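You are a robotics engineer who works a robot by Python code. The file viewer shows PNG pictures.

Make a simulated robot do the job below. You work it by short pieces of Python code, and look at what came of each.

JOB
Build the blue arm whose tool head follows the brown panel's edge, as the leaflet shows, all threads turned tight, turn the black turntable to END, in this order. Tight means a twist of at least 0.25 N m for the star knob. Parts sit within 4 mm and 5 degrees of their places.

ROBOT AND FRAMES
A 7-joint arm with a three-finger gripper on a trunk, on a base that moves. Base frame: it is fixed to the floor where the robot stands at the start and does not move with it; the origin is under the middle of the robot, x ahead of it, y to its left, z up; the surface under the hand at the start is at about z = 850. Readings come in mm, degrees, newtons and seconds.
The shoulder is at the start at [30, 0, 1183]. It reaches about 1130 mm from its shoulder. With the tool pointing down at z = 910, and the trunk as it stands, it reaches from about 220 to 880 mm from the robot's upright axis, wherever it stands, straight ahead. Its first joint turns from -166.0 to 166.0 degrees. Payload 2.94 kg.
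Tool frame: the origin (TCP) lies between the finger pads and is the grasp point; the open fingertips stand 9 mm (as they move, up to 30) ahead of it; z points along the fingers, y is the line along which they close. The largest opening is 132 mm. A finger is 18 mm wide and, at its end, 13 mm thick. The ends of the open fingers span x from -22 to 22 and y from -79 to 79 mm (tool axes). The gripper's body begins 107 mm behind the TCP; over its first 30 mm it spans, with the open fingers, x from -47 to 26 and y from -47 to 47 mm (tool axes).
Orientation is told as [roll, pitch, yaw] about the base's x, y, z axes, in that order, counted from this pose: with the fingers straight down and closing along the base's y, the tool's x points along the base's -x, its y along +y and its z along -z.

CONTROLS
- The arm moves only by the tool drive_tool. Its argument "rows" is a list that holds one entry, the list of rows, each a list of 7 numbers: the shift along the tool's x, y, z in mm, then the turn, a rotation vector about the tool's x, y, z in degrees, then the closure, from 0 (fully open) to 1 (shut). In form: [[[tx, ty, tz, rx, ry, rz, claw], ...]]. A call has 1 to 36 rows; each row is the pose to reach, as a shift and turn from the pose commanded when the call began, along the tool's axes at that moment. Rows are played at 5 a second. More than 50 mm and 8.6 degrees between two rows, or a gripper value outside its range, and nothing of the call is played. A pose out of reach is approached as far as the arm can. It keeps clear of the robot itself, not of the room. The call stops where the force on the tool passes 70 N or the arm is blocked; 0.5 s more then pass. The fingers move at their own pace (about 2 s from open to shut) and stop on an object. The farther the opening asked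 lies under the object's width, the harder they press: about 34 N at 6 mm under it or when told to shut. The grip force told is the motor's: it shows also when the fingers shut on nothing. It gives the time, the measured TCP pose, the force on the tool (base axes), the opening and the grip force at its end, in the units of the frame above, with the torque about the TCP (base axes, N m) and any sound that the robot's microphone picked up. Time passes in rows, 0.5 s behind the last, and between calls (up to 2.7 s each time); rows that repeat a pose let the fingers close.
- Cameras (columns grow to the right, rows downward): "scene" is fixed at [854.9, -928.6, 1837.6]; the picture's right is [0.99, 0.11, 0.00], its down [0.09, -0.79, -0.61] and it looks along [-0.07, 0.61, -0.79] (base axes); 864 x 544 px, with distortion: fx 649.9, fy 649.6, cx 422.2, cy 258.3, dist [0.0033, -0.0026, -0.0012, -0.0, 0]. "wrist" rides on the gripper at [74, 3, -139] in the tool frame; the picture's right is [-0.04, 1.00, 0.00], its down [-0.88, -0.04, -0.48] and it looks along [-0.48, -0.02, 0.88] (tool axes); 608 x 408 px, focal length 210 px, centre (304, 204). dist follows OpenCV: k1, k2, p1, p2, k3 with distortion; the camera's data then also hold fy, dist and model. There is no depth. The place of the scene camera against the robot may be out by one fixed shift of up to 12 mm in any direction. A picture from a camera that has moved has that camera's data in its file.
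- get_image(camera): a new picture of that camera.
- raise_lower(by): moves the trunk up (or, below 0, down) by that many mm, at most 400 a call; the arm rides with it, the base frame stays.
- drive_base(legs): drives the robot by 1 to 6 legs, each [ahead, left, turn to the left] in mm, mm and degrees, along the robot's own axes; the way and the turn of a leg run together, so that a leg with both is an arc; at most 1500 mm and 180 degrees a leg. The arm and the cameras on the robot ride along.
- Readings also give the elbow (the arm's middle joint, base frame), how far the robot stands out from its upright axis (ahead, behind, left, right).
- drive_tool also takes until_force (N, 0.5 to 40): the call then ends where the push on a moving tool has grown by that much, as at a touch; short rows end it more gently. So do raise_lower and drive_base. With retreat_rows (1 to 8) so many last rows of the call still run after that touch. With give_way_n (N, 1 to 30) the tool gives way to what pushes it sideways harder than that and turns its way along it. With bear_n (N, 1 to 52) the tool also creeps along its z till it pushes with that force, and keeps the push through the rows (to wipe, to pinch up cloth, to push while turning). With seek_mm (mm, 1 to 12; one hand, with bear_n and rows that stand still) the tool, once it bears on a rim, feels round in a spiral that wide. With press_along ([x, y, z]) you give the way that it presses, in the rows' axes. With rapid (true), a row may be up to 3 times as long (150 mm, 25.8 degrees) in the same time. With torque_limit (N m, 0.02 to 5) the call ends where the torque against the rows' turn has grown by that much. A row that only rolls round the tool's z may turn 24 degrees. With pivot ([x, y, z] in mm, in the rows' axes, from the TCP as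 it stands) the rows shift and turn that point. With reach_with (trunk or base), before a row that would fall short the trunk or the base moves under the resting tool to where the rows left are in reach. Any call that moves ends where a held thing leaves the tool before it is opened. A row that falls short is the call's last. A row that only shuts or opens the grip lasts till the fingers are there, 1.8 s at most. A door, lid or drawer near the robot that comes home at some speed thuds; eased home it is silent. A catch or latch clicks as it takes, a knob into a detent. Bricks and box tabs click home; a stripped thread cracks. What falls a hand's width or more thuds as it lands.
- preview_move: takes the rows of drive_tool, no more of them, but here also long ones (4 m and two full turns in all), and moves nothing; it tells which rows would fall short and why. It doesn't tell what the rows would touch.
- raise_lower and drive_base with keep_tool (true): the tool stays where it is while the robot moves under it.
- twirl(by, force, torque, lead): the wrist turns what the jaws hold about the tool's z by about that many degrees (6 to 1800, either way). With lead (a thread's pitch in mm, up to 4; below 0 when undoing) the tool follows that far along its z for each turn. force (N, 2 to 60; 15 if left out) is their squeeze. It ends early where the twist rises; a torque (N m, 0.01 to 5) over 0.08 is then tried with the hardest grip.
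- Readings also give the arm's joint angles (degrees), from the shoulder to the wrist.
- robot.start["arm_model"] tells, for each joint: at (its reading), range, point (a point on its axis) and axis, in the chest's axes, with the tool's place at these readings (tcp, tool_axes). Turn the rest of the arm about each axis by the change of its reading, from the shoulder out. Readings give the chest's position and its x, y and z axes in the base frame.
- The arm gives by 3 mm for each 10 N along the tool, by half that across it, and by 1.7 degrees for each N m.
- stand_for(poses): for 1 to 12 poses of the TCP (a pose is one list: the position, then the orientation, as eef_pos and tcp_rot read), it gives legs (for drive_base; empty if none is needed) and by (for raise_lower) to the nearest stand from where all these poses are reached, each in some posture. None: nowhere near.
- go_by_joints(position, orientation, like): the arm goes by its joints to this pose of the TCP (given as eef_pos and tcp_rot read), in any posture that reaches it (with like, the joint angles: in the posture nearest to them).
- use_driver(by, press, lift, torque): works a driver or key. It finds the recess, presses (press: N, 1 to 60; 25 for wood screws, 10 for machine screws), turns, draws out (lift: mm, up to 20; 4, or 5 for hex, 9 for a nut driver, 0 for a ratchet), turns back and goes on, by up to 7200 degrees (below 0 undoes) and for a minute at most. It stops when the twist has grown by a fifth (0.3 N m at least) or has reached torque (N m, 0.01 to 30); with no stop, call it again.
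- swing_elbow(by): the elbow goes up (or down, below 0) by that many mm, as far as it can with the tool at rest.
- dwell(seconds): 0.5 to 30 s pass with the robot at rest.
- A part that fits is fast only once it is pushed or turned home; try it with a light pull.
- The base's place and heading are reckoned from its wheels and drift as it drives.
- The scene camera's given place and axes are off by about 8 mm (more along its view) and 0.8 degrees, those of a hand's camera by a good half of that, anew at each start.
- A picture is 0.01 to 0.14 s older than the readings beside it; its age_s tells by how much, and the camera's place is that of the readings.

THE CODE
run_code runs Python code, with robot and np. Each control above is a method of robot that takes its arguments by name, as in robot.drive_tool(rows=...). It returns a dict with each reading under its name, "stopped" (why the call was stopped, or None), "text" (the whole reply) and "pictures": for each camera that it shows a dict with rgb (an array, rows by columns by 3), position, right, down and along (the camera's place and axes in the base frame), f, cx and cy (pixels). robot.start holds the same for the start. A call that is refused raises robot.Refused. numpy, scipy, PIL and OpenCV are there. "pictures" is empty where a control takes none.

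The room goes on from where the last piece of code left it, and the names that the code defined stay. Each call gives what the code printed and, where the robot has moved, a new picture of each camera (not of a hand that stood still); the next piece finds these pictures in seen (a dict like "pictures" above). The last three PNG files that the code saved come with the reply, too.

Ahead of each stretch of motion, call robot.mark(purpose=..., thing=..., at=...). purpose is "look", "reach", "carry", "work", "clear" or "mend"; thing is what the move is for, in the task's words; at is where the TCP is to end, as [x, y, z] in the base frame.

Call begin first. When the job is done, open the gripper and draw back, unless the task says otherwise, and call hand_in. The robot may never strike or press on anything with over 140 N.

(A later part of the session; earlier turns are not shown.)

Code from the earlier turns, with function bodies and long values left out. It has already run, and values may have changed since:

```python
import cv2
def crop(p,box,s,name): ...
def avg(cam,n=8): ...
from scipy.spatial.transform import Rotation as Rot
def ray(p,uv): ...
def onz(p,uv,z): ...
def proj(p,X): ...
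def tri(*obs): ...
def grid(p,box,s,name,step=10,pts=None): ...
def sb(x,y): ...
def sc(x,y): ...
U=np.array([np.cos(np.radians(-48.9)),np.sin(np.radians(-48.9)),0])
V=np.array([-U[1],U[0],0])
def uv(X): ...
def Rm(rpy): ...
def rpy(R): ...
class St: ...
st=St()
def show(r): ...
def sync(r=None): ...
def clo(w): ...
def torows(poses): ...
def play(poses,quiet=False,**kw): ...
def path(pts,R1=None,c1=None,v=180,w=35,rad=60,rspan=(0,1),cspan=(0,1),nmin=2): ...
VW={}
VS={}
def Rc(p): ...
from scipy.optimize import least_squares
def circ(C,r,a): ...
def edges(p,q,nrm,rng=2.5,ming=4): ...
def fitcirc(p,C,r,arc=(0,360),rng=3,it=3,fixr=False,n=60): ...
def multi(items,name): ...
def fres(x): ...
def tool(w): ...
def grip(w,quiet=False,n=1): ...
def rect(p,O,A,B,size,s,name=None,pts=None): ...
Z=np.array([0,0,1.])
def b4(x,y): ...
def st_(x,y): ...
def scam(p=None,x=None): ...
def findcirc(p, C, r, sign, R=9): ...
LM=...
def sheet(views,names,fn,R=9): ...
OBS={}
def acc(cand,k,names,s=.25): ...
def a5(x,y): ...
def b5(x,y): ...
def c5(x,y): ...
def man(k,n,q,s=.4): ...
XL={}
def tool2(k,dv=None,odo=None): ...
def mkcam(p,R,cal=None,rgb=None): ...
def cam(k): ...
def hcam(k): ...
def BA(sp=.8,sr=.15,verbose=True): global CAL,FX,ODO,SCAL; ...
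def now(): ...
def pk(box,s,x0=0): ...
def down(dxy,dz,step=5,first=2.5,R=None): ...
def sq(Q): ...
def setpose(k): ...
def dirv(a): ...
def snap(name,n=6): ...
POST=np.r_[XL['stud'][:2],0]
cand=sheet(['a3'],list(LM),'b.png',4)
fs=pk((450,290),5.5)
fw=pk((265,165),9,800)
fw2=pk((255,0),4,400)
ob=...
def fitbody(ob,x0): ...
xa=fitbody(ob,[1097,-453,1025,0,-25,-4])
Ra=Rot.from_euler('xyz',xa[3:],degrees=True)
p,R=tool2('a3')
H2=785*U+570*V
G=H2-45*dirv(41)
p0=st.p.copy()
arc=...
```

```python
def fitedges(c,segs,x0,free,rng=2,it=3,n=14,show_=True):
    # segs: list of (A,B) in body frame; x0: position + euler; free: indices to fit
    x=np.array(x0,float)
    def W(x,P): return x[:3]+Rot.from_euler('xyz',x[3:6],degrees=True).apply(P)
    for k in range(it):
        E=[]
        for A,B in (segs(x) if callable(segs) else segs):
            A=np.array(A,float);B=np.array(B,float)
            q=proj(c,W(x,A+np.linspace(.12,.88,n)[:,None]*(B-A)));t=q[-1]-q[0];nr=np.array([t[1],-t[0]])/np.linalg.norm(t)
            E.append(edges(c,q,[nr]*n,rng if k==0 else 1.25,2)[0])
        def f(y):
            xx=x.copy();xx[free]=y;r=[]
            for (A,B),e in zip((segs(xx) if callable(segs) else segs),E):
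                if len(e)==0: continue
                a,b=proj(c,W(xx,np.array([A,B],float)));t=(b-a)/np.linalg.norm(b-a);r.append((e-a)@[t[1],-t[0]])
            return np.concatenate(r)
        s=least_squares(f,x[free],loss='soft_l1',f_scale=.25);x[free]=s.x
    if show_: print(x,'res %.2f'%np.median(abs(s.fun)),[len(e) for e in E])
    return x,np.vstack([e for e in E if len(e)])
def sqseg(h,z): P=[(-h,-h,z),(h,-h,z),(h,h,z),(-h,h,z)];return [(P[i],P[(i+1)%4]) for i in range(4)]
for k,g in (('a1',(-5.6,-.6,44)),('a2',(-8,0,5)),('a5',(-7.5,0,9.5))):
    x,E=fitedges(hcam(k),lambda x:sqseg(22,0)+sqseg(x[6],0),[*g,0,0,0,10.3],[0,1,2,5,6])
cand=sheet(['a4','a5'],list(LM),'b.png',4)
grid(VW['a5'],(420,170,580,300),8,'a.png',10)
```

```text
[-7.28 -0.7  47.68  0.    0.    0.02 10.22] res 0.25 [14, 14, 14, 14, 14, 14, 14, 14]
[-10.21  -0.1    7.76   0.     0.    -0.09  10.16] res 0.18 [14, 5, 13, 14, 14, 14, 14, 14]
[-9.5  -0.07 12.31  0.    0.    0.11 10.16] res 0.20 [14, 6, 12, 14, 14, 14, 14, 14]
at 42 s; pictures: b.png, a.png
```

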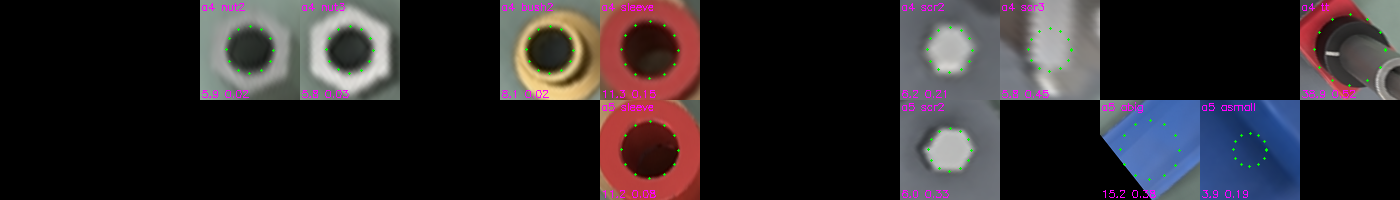

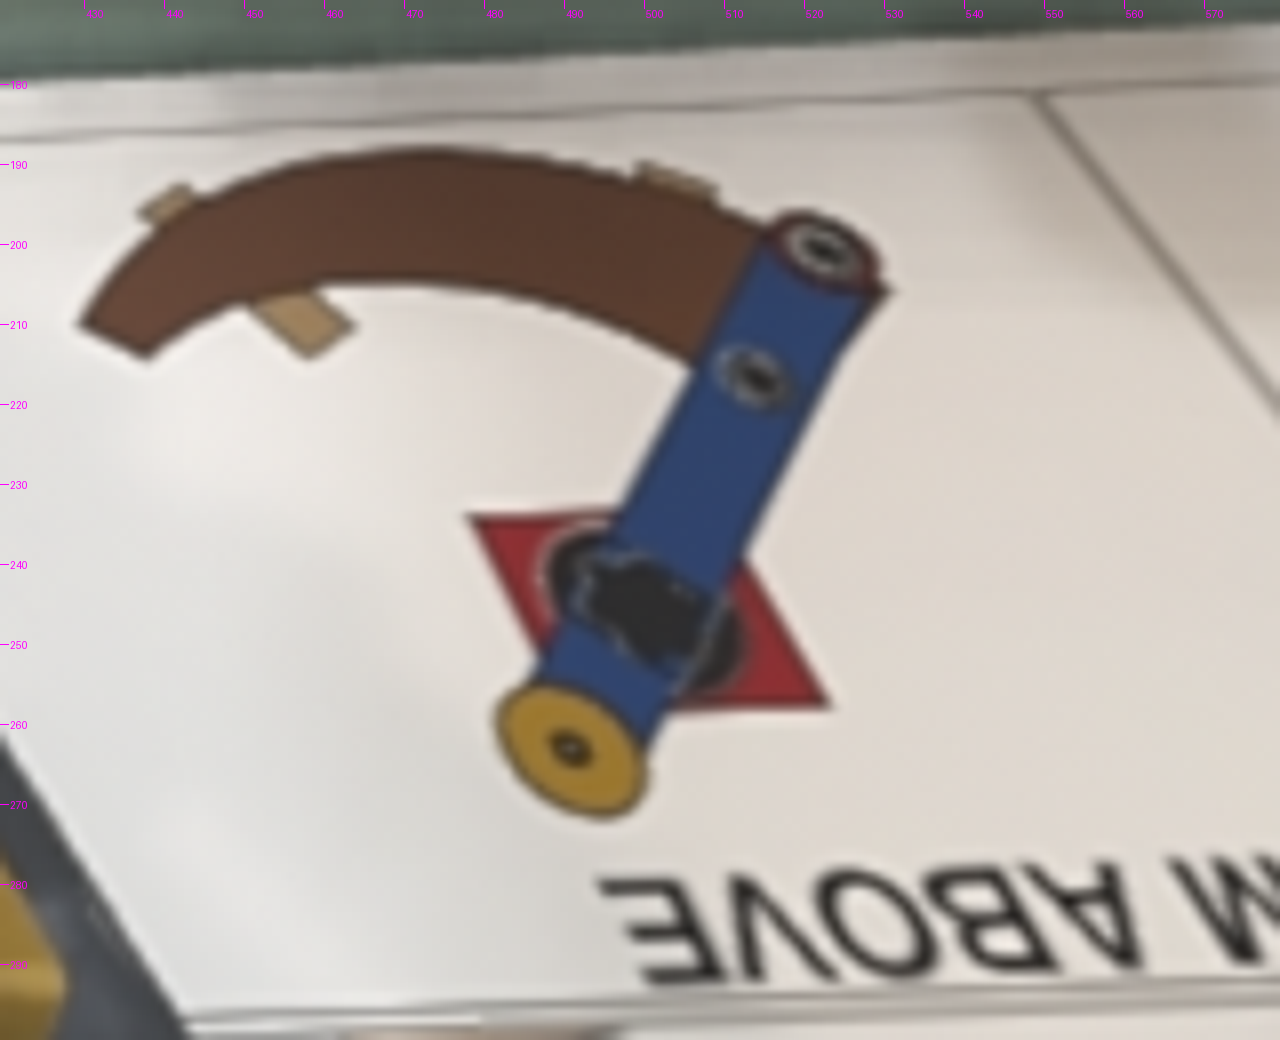

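```python
acc(cand,'a4','nut2 nut3 bush2 sleeve scr2');acc(cand,'a5','sleeve scr2')
BA(verbose=False); setpose('a5')
T=st.p+st.R@np.array([52,0,0]); T[2]=st.p[2]-7.3
robot.mark(purpose='mend',thing='blue arm',at=list(T))
grip(56,True)
ps=path([T],Rm([0,0,rpy(st.R)[2]]),v=70)
play(ps+[(ps[-1][0],ps[-1][1],1.0)])
snap('a6')
multi([(VW['a6'],(255,0,355,345),3.5),(VW['a6'],(265,230,345,345),10)],'a.png')
```

```text
CAL [  71.89    0.62 -134.69   -0.09   -0.07    0.03] [0.41 0.26 0.89 0.08 0.1  0.08]
SCAL [  1.98   2.36 -10.34   0.13  -0.19  -0.18] ODO [ 1.54  1.14 -0.11]
a1 [ 0.37  0.44  0.25 -0.01  0.    0.  ] rms 0.38 []
a3 [-0.18 -0.17 -0.07 -0.03  0.02  0.03] rms 0.11 []
a4 [ 0.23 -0.29  0.03 -0.01 -0.    0.  ] rms 0.10 []
a5 [-0.47  0.31  0.1   0.02  0.04 -0.03] rms 0.08 []
{'stopped': None, 'time': 46.0, 'eef_pos': [898.2, -259.6, 884.0], 'tcp_rot': [-0.1, 0.5, 40.7], 'ft_force': [-1.2, 0.0, 0.5], 'wrist_torque': [-0.17, 0.25, 0.02], 'grip_width': 41.7, 'gripper_force': 33.3, 'joint angles': [-5.4, 19.8, 35.6, 93.2, -0.3, 31.8, -5.6]}
  > joints allow a turn about the tool's z of: [170.0, -160.0]
a6 read [ 897.97 -259.41  884.18] [-0.08  0.54 40.72] cmd [ 897.31 -258.19  883.48] [ 0.   0.  40.7] 41.7
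at 46 s; pictures: scene, wrist, a.png
```

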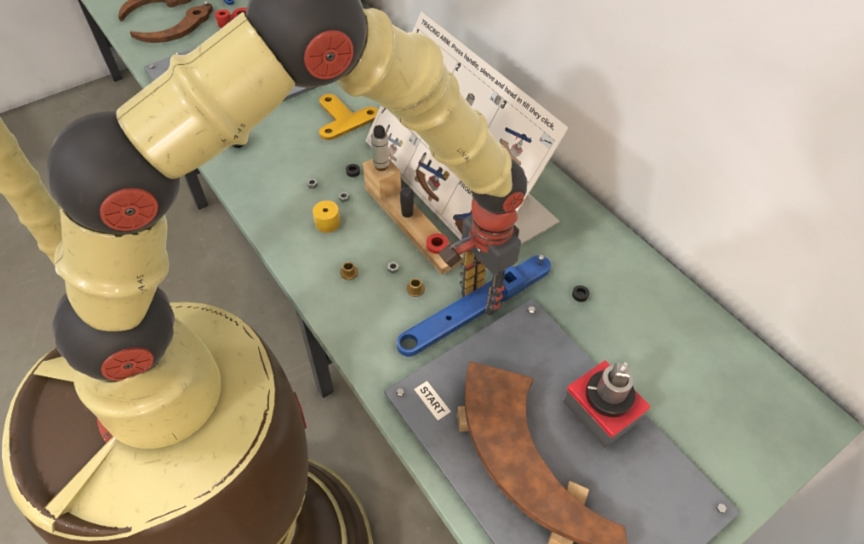

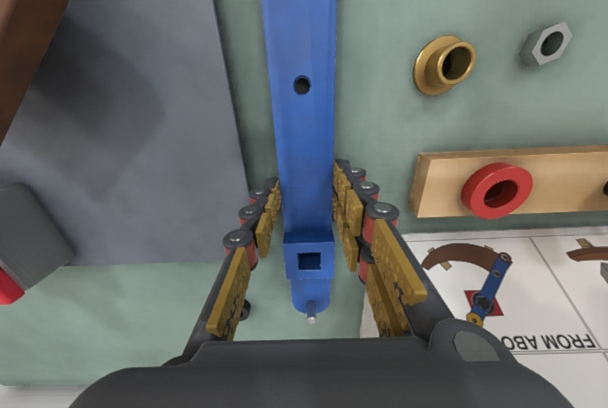

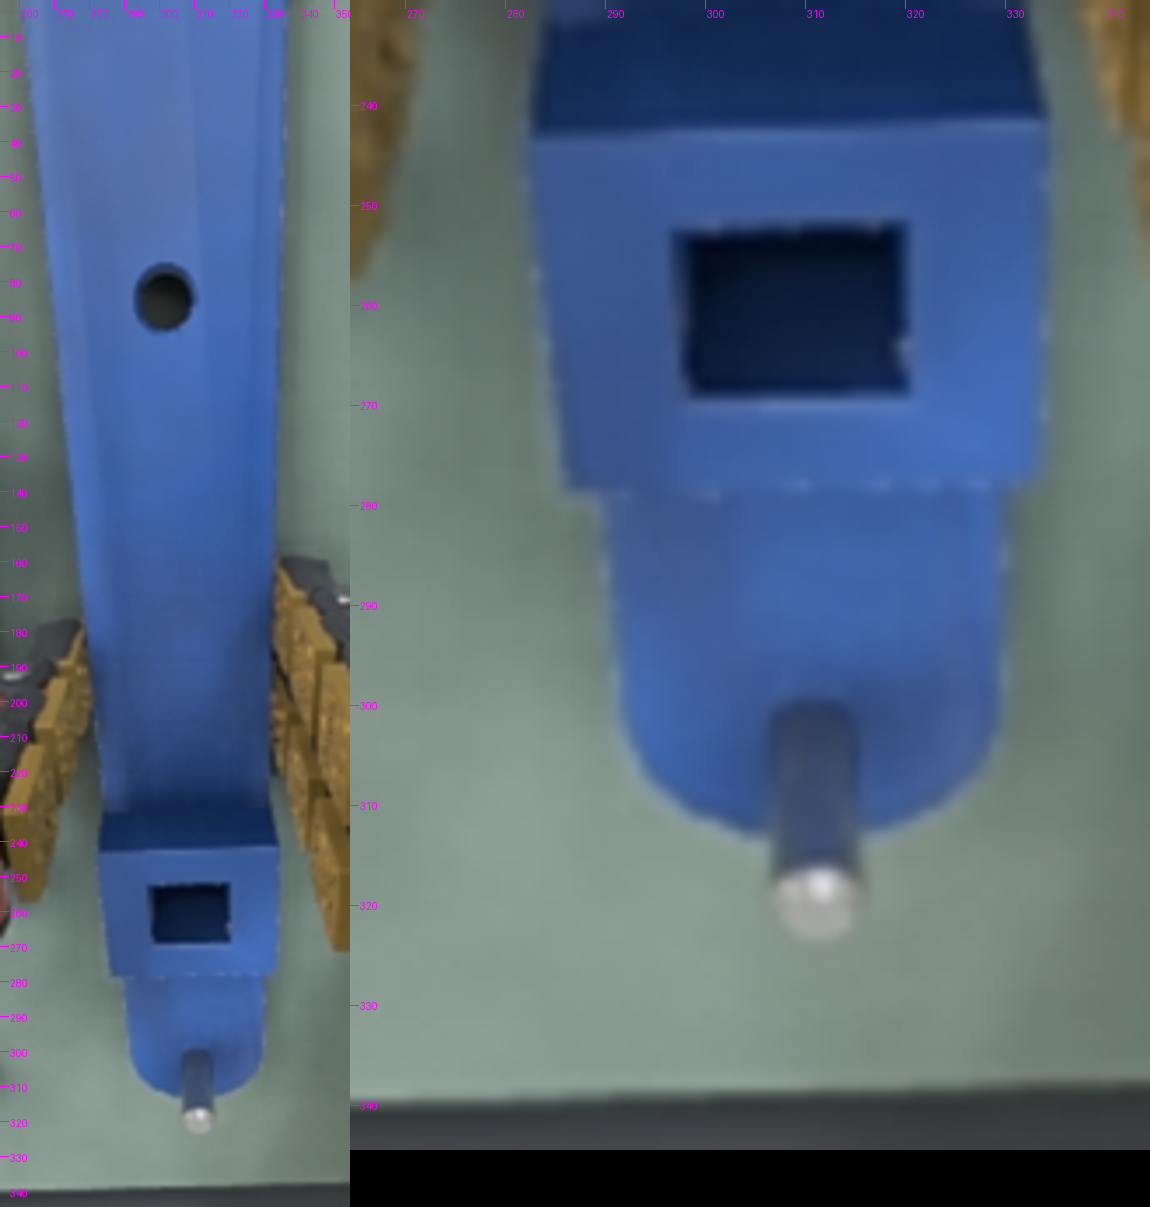

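```python
G=POST-60*dirv(-4.2)
robot.mark(purpose='carry',thing='blue arm',at=list(G+1003*Z))
play(path([st.p+70*Z],v=110))
snap('a7')
multi([(VW['a6'],(255,0,355,345),3.5),(VW['a7'],(255,0,355,345),3.5),(VW['a7'],(265,230,345,345),10)],'a.png')
grid(VS['a7'],(380,200,600,370),6,'b.png',10)
```

```text
{'stopped': None, 'time': 47.3, 'eef_pos': [897.5, -258.3, 953.7], 'tcp_rot': [-0.1, 0.6, 40.8], 'ft_force': [0.7, 0.0, -7.7], 'wrist_torque': [-0.01, -0.01, 0.04], 'grip_width': 41.7, 'gripper_force': 33.4, 'joint angles': [-5.5, 14.0, 32.4, 95.1, -0.3, 38.7, -5.6]}
  > joints allow a turn about the tool's z of: [170.0, -160.0]
a7 read [ 897.48 -257.39  954.  ] [-0.06  0.61 40.74] cmd [ 897.31 -258.19  953.48] [ 0.   0.  40.7] 41.7
at 47 s; pictures: scene, wrist, a.png, b.png
```

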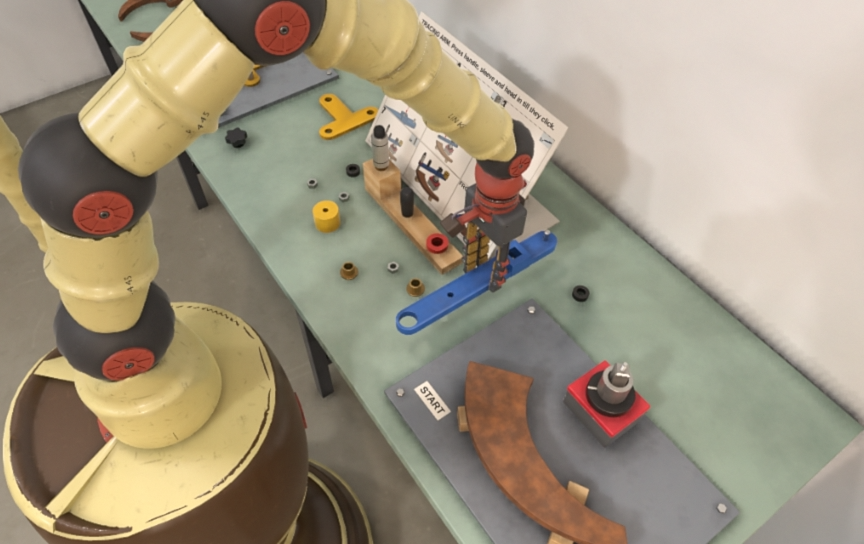

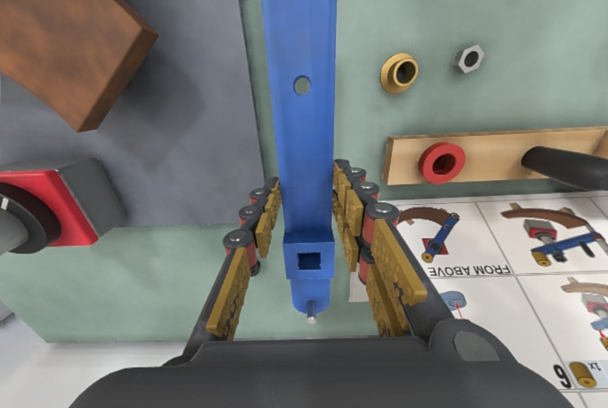

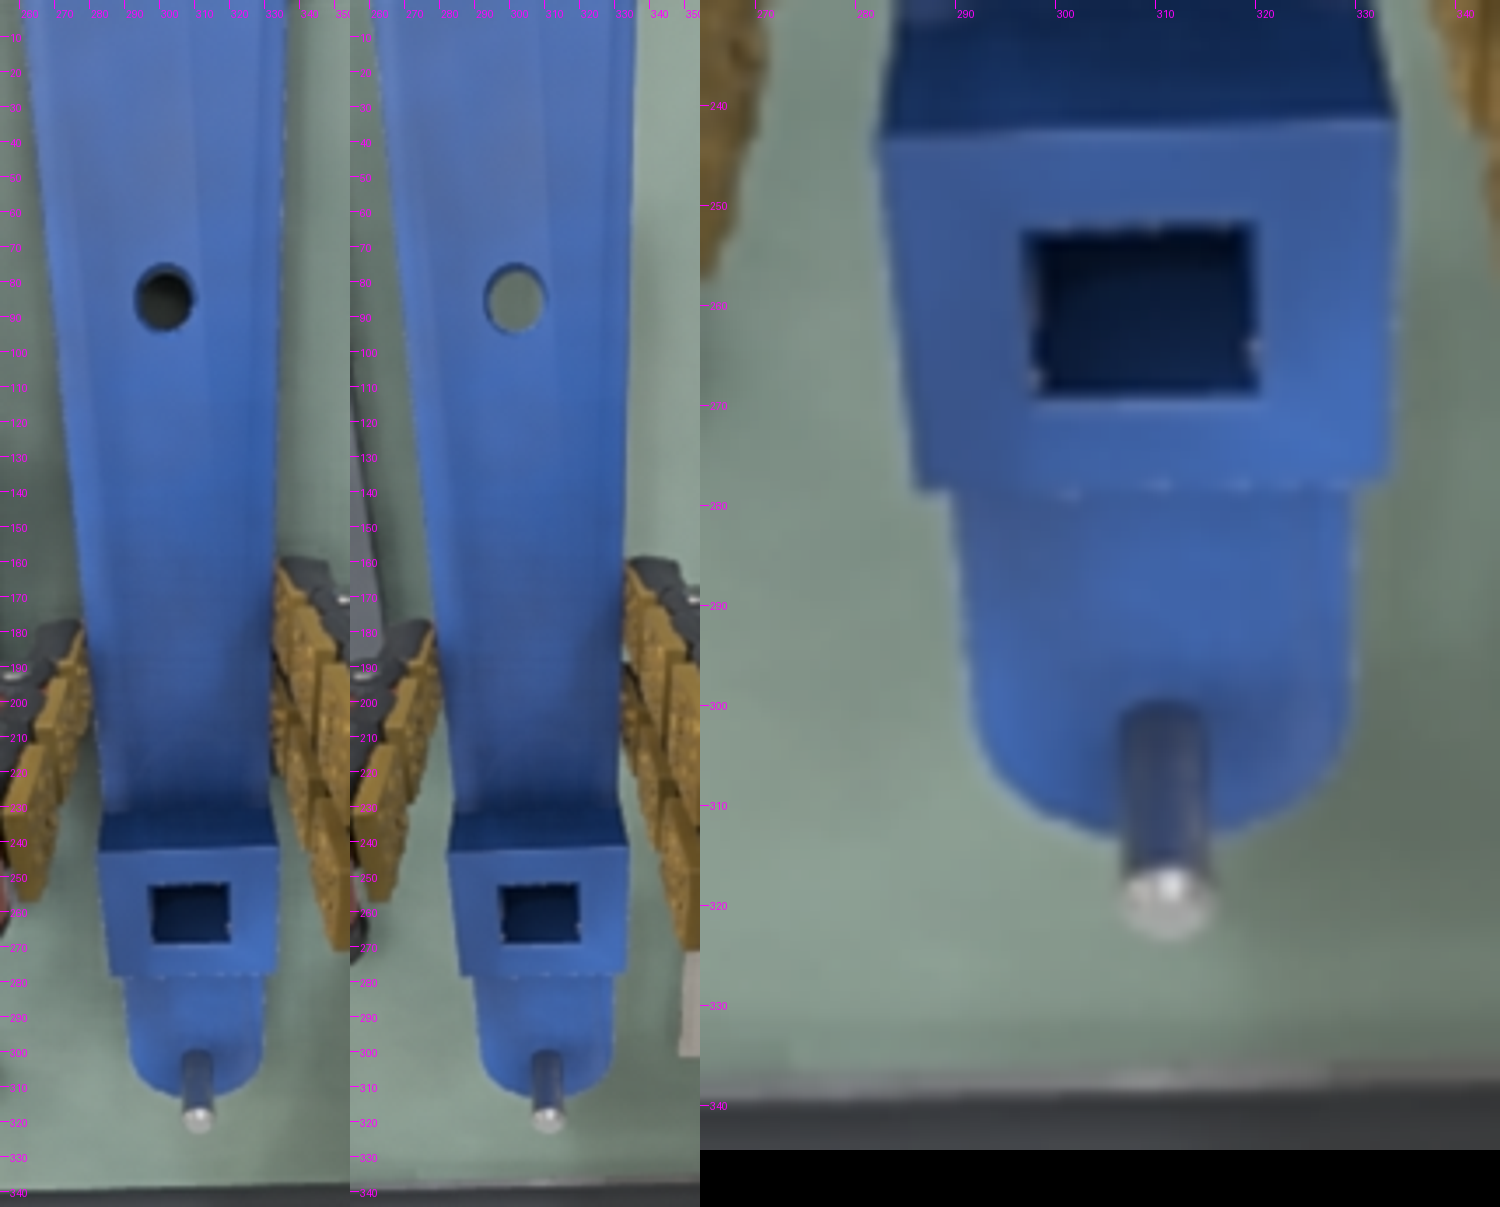

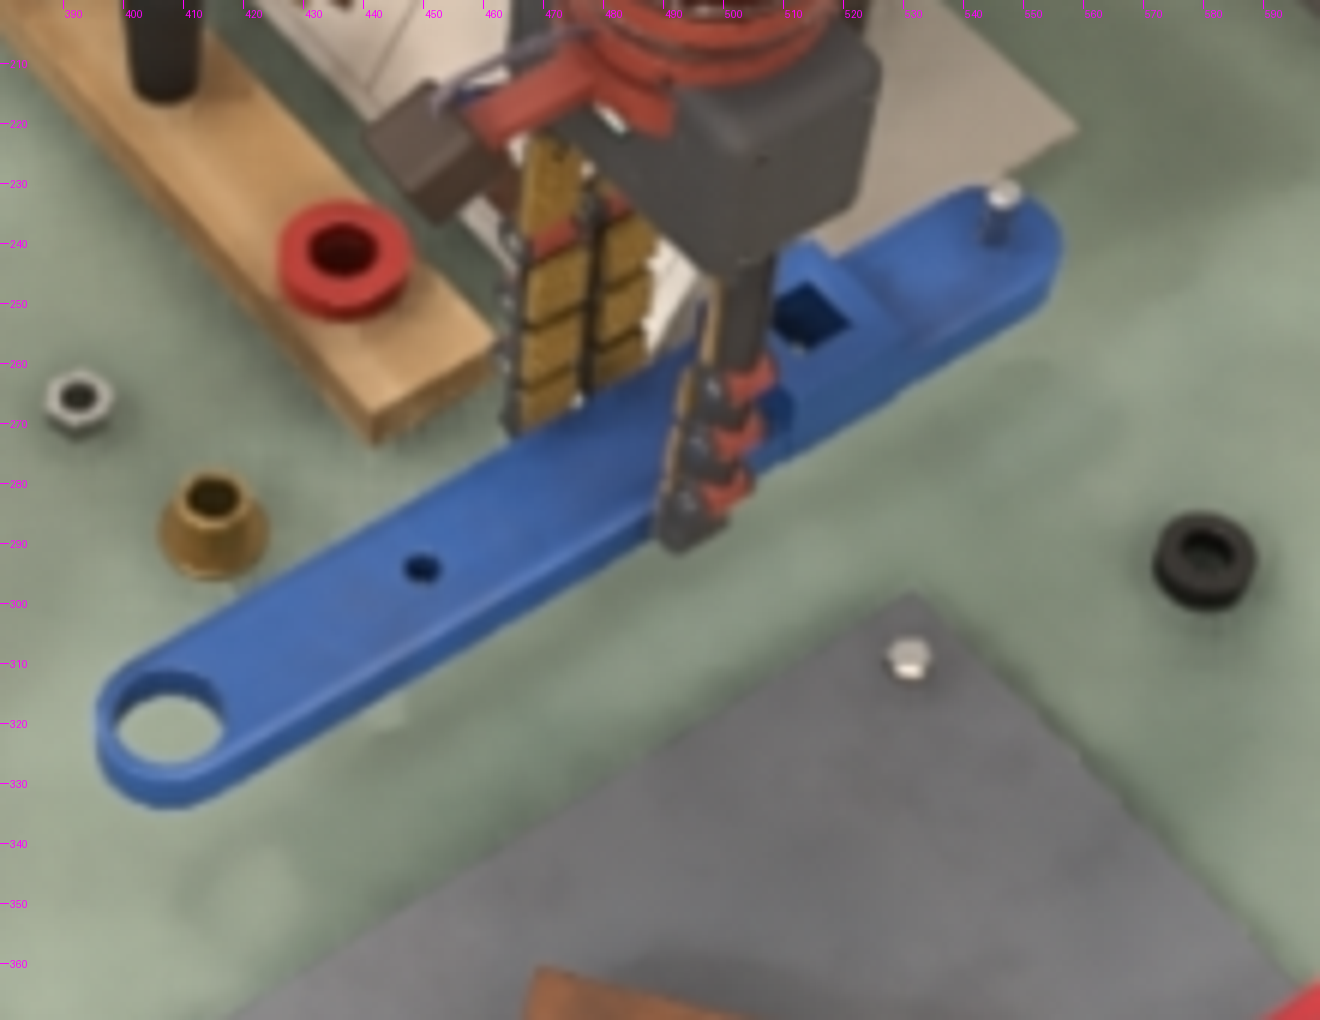

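```python
for n in ('abig','asmall'): LM.pop(n,None)
cand=sheet(['a6','a7'],list(LM),'c.png',4)
acc(cand,'a6','nut3 bush2 sleeve');acc(cand,'a7','nut3 bush2 sleeve');BA(verbose=False)
HZ=np.mean([XL['aq%d'%i][2] for i in range(4)])
p,R=tool2('a6');c=cam('a6');g=p+R@[-60,0,3]
x,E=fitedges(c,lambda x:sqseg(x[7],0)+sqseg(x[6],0),[g[0],g[1],HZ,0,0,40.7,10.2,21.7],[0,1,5,6,7])
Cs,rs,_,_=fitcirc(c,x[:3]-135*dirv(40.7)-16*Z,5.5,rng=2);print(Cs,rs,np.linalg.norm((Cs-x[:3])[:2]))
yw=np.degrees(np.arctan2(*(x[:3]-Cs)[1::-1]))
INH=(R.T@(x[:3]-30*Z-p),R.T@Rot.from_euler('z',yw,degrees=True).as_matrix());print(INH,rpy(R),yw)
setpose('a7')
def armpose(z,yaw=-4.1,xy=None):
    R=Rot.from_euler('z',yaw,degrees=True).as_matrix()@INH[1].T
    return np.r_[XL['stud'][:2] if xy is None else xy,z]-R@INH[0],R
T,R1=armpose(1004);print(T,rpy(R1),XL['stud'],XL['post'])
assert abs(INH[0][0]+60)<3 and abs(INH[0][2]-33)<2
robot.mark(purpose='carry',thing='blue arm',at=list(armpose(970)[0]))
play(path([np.r_[st.p[:2],1085],np.r_[T[:2],1090],T+18*Z],R1,v=140,rad=45,rspan=(.15,.8))+[(T+d*Z,R1,1.0) for d in (14,9,4,1,0)])
snap('a8')
grid(VS['a8'],(450,290,720,450),5.5,'a.png',10)
cand=sheet(['a8'],list(LM),'b.png',4)
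```

```text
CAL [  71.88    0.64 -134.7    -0.08   -0.06    0.03] [0.41 0.26 0.88 0.08 0.09 0.08]
SCAL [  2.07   2.45 -10.52   0.13  -0.19  -0.17] ODO [ 1.76  0.71 -0.1 ]
a4 [ 0.29 -0.43  0.07 -0.02  0.01  0.02] rms 0.16 []
a5 [-0.47  0.18  0.15  0.02  0.04 -0.02] rms 0.07 []
a6 [-0.43  1.04 -0.14 -0.02 -0.03 -0.02] rms 0.21 []
a7 [ 0.31 -0.32 -0.03 -0.02 -0.01 -0.02] rms 0.15 []
[ 943.2  -219.15  880.9     0.      0.     40.54    9.74   21.63] res 0.25 [14, 13, 14, 14, 14, 14, 14, 14]
[ 841.21 -307.61  864.9 ] 5.4 135.00669591190442
(array([-60.5 ,   0.03,  32.59]), array([[-1.  ,  0.  ,  0.01],
       [ 0.  ,  1.  , -0.  ],
       [-0.01, -0.  , -1.  ]])) [-0.12  0.53 40.7 ] 40.936577701562356
[1037.4  -449.   1037.14] [-0.12  0.53 -4.33] [1097.42 -453.59 1014.1 ] [1097.4  -453.6   999.02]
{'stopped': None, 'time': 52.8, 'eef_pos': [1037.5, -449.7, 1038.2], 'tcp_rot': [0.1, 0.4, -4.0], 'ft_force': [0.1, 0.4, -6.5], 'wrist_torque': [-0.01, 0.02, -0.01], 'grip_width': 41.7, 'gripper_force': 33.7, 'joint angles': [18.4, 15.5, 26.1, 87.4, 0.3, 51.0, 14.9]}
  > joints allow a turn about the tool's z of: [150.0, -180.0]
a8 read [1037.99 -449.56 1037.85] [ 0.11  0.43 -4.09] cmd [1037.4  -449.   1037.14] [-0.12  0.53 -4.33] 41.7
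at 53 s; pictures: scene, wrist, c.png, a.png, b.png
```

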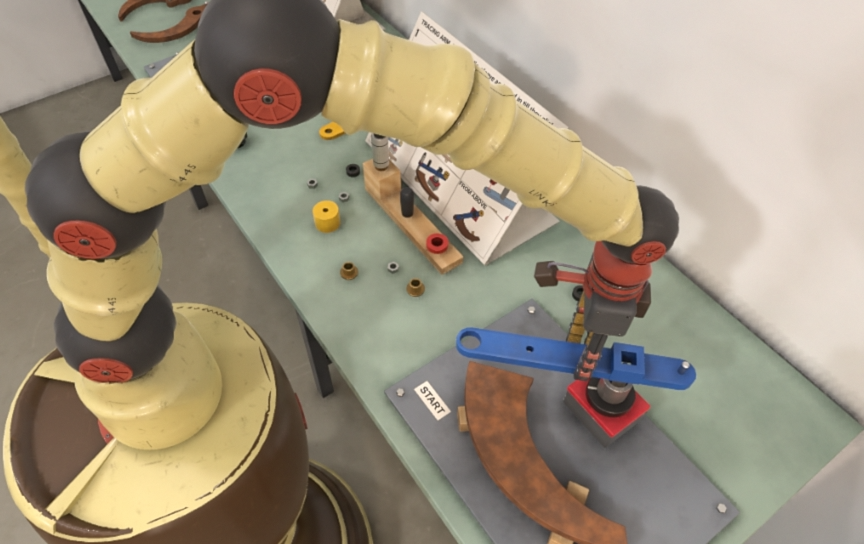

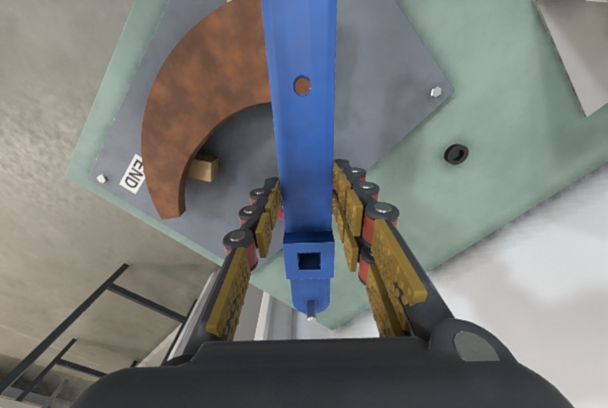

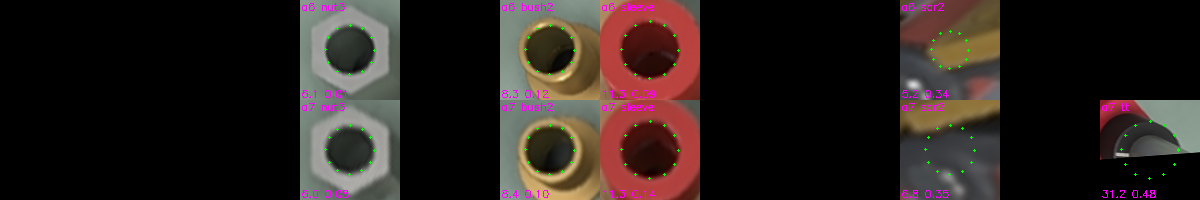

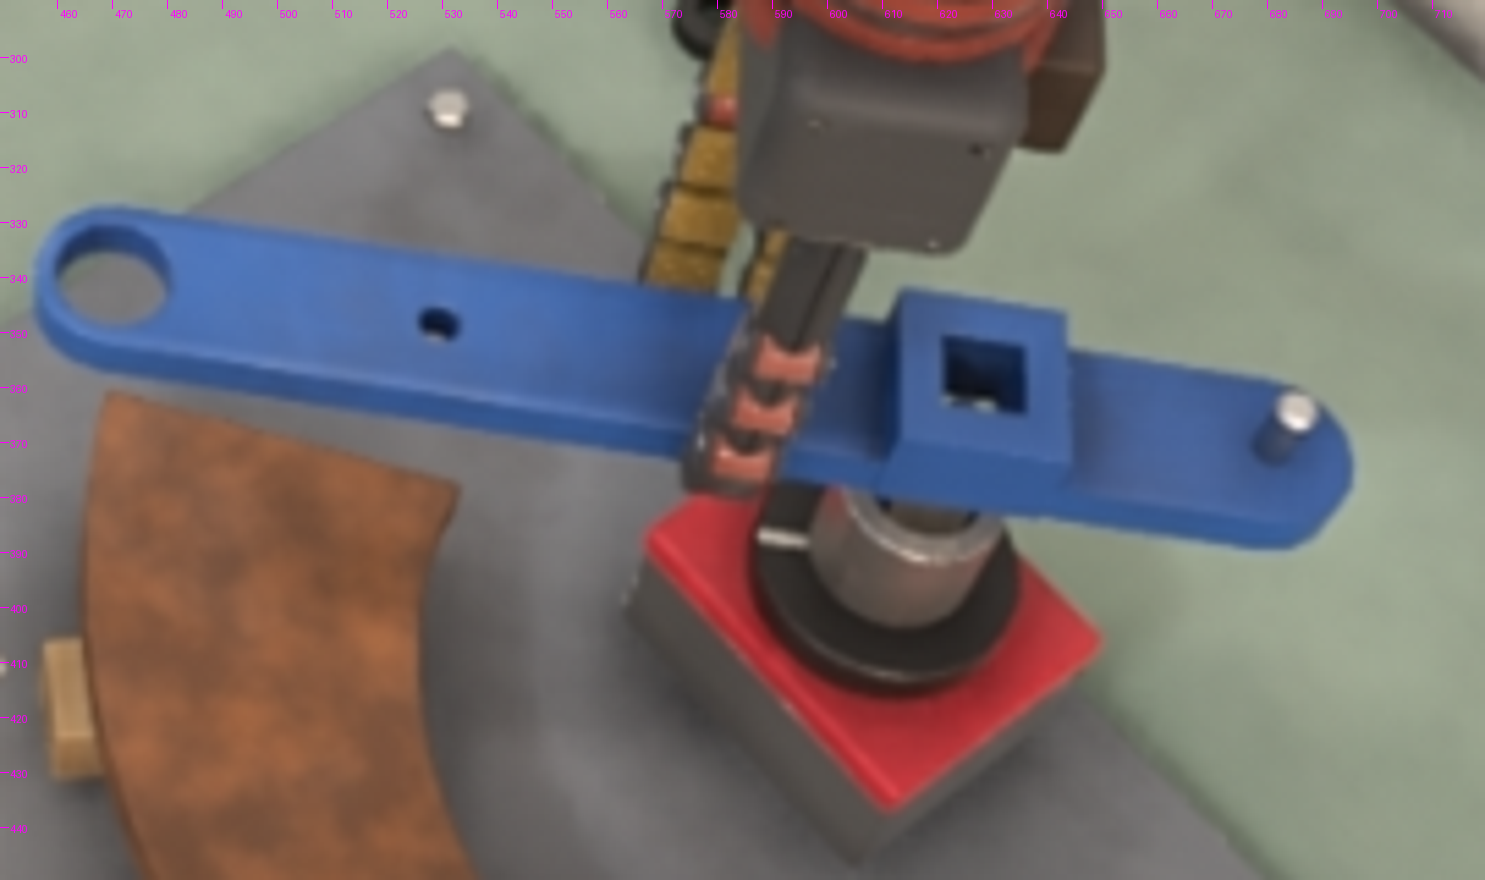

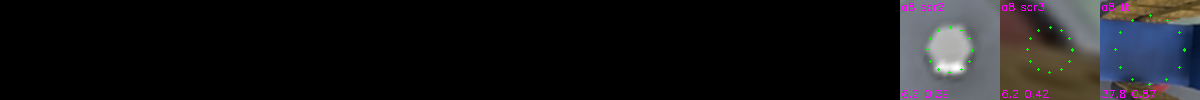

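```python
EX=np.array([1.,0,0]);EY=np.array([0,-1.,0])
def patch(p,C,h,s=2):
    X=C+np.array([[-h,-h,0],[h,-h,0],[h,h,0],[-h,h,0]]);q=proj(p,X)
    if ((X-p['position'])@p['along']).min()<=0 or q.min()<1 or q[:,0].max()>p['rgb'].shape[1]-2 or q[:,1].max()>p['rgb'].shape[0]-2: return None
    pp=dict(p);pp['rgb']=np.log(p['rgb'].astype(np.float32)@np.float32([.6,.3,.1])+5)
    im=rect(pp,C+[-h,h,0],EX,EY,(2*h+1e-3,2*h+1e-3),s); return cv2.GaussianBlur(im,(0,0),1.2*s)
def match(ref,p,C,h,m=3,s=2):
    a=patch(ref,C,h);b=patch(p,C,h+m)
    if a is None or b is None: return None
    n=a.shape[0];yy,xx=np.mgrid[:n,:n]/n;B=np.linalg.qr(np.c_[np.ones(n*n),xx.ravel(),yy.ravel()])[0]
    def nz(v): v=v.ravel().astype(float);v=v-B@(B.T@v);return v/np.linalg.norm(v)
    a=nz(a);k=2*m*s+1;r=np.array([[a@nz(b[i:i+n,j:j+n]) for j in range(k)] for i in range(k)])
    i,j=np.unravel_index(r.argmax(),r.shape)
    if not(0<i<k-1 and 0<j<k-1): return None
    dj=.5*(r[i,j-1]-r[i,j+1])/(r[i,j-1]-2*r[i,j]+r[i,j+1]);di=.5*(r[i-1,j]-r[i+1,j])/(r[i-1,j]-2*r[i,j]+r[i+1,j])
    return C+((j+dj)/s-m)*EX+((i+di)/s-m)*EY,r[i,j]
PT={}
for i,(a,r) in enumerate([(180,170),(192,150),(192,190),(205,165),(205,195),(218,185),(230,190),(242,195),(254,200)]):
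    PT['p%d'%i]=(POST+r*dirv(a)+908*Z,'s4',12 if a<250 else 8)
PT['end']=(onz(cam('s4'),b4(255,580),859),'s4',14);PT['start']=(onz(cam('s4'),b4(1175,310),859),'s4',20)
def addpatches(views,thr=.93):
    for n,(C,ref,h) in PT.items():
        if (ref,n) not in OBS: man(ref,n,proj(cam(ref),C),.25)
        C=onz(cam(ref),OBS[(ref,n)][0],XL[n][2] if n in XL else C[2]);o=[]
        for k in views:
            if k==ref: continue
            p=scam() if k=='S' else cam(k); m=match(cam(ref),p,C,h)
            if m and m[1]>thr: man(k,n,proj(p,m[0]),.25);o.append((k,(m[0]-C)[:2].round(1).tolist()))
        if o: print(n,o)
addpatches(['S','s5','s6','s7','a3','a4','a7','a8'])
acc(cand,'a8','scr2',.6)
LM['ring']=(onz(scam(),sc(703,286),862),14,0);LM['scr4']=(onz(cam('s4'),b4(123,503),863),6,-1)
cand=sheet(['S','s4','s5','s6','s7','a1','a3','a8'],['ring','scr4'],'b.png',5)
SAMEZ=[['nut1','nut2','nut3'],['bush1','bush2'],['scr1','scr2','scr3','scr4'],['abig','asmall'],['p%d'%i for i in range(9)],['aq0','aq1','aq2','aq3']]
for k in('s4','a3','a8'): acc(cand,k,'scr4',.3)
BA(verbose=False)
p,R=tool2('a8');print(p,rpy(R));hb=p+R@INH[0];print('hub',hb,Rot.from_matrix(R@INH[1]).as_euler('xyz',degrees=True),XL['stud'])
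x,E=fitedges(scam('a8'),lambda x:sqseg(x[7],0)+sqseg(x[6],0),[*(hb+30*Z),0,0,-4,10.2,21.7],[0,1,5,6,7],rng=1.5)
print(fitcirc(scam('a8'),hb-135*dirv(-4)+14*Z,5.4,rng=1.5)[0]+135*dirv(-4))
x,E=fitedges(cam('s7'),lambda x:sqseg(x[6],0)[2:],[*XL['stud'][:2],997.3,0,0,-4,10],[0,1,5],rng=1.5)
x,E=fitedges(cam('s7'),lambda x:sqseg(x[6],0),[*XL['stud'][:2],999.3,0,0,-4,8.3],[0,1,5,6],rng=1.5)
```

```text
p0 [('S', [-0.5, 0.3]), ('a4', [-0.3, -0.9]), ('a7', [-0.3, -1.2])]
p1 [('S', [-0.6, 0.6]), ('a3', [-1.5, -0.3]), ('a4', [-0.6, -0.4])]
p2 [('S', [-0.5, 0.6]), ('a8', [0.1, 0.4])]
p3 [('S', [-0.5, 0.7]), ('a3', [-1.4, -0.7]), ('a8', [0.3, 0.4])]
p4 [('S', [-0.2, 0.9]), ('a8', [0.0, 0.5])]
p5 [('S', [-0.5, 0.8]), ('a3', [-1.6, -0.8]), ('a8', [0.3, 0.3])]
p6 [('S', [-0.6, 0.6]), ('a3', [-1.5, -1.0]), ('a8', [0.3, -0.0])]
p7 [('S', [-0.8, 0.9]), ('a3', [-1.5, -1.1]), ('a8', [0.3, 0.0])]
p8 [('S', [-0.5, 0.8]), ('s5', [-0.9, 0.0]), ('a3', [-1.1, -1.5]), ('a8', [0.5, -0.3])]
end [('a3', [-1.1, -1.3]), ('a8', [0.5, 0.2])]
start [('S', [-0.1, 0.1])]
CAL [  71.87    0.63 -134.72   -0.08   -0.06    0.02] [0.4  0.24 0.85 0.07 0.09 0.07]
SCAL [ 2.14  3.14 -9.8   0.08 -0.19 -0.18] ODO [ 1.91  0.83 -0.12]
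a5 [-0.38  0.18  0.25  0.02  0.04 -0.02] rms 0.06 []
a6 [-0.37  1.06 -0.1  -0.01 -0.03 -0.02] rms 0.20 []
a7 [ 0.44 -0.24  0.13 -0.04 -0.01  0.  ] rms 0.15 []
a8 [-0.84 -0.45 -0.32 -0.02  0.04  0.03] rms 0.23 []
[1037.14 -450.01 1037.53] [ 0.09  0.47 -4.06]
hub [1097.22 -454.2  1004.44] [ 0.2  -0.06 -3.82] [1097.47 -453.63 1014.28]
[1097.13 -455.15 1034.44    0.      0.     -2.75   10.09   21.42] res 0.24 [14, 14, 14, 13, 7, 14, 14, 14]
[1097.37 -454.8  1018.44]
[1097.19 -454.54  997.3     0.      0.     -4.49   10.  ] res 0.14 [10, 14]
[1097.84 -453.57  999.3     0.      0.     -4.54    8.03] res 0.11 [14, 7, 12, 14]
at 53 s; pictures: b.png
```

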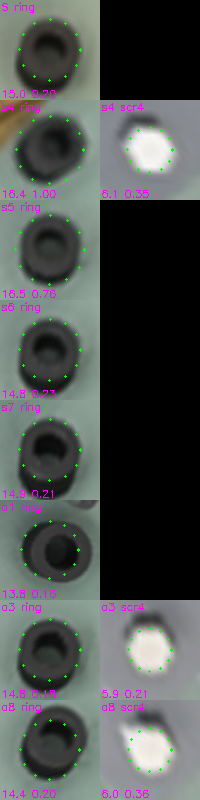

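```python
setpose('a8')
T,R1=armpose(1004.4,-4.3,[1097.5,-453.55])
play(down((T-st.p)[:2],38,step=3,first=2.5,R=R1),until_force=5)
snap('a9')
grid(VS['a9'],(450,290,720,450),5.5,'a.png',10)
multi([(VW['a8'],(255,0,355,345),3.5),(VW['a9'],(255,0,355,345),3.5),(VW['a9'],(265,230,345,345),10)],'b.png')
```

```text
{'stopped': "stopped in row 5: the force on the tool changed by as much as was asked; the commanded pose now lies on the row's line, as far along as the tool got", 'time': 54.2, 'eef_pos': [1037.4, -449.5, 1032.3], 'tcp_rot': [0.1, 0.6, -4.5], 'ft_force': [-0.8, 0.8, -5.9], 'wrist_torque': [-0.01, 0.03, 0.0], 'grip_width': 41.7, 'gripper_force': 34.2, 'joint angles': [18.3, 16.1, 26.2, 87.1, 0.4, 50.9, 15.5]}
  > joints allow a turn about the tool's z of: [150.0, -180.0]
  > stopped in row 5: the force on the tool changed by as much as was asked; the commanded pose now lies on the row's line, as far along as the tool got
a9 read [1038.1  -448.74 1033.04] [ 0.11  0.62 -4.59] cmd [1037.4 -449.5 1032.3] [ 0.1  0.6 -4.5] 41.7
at 54 s; pictures: scene, wrist, a.png, b.png
```

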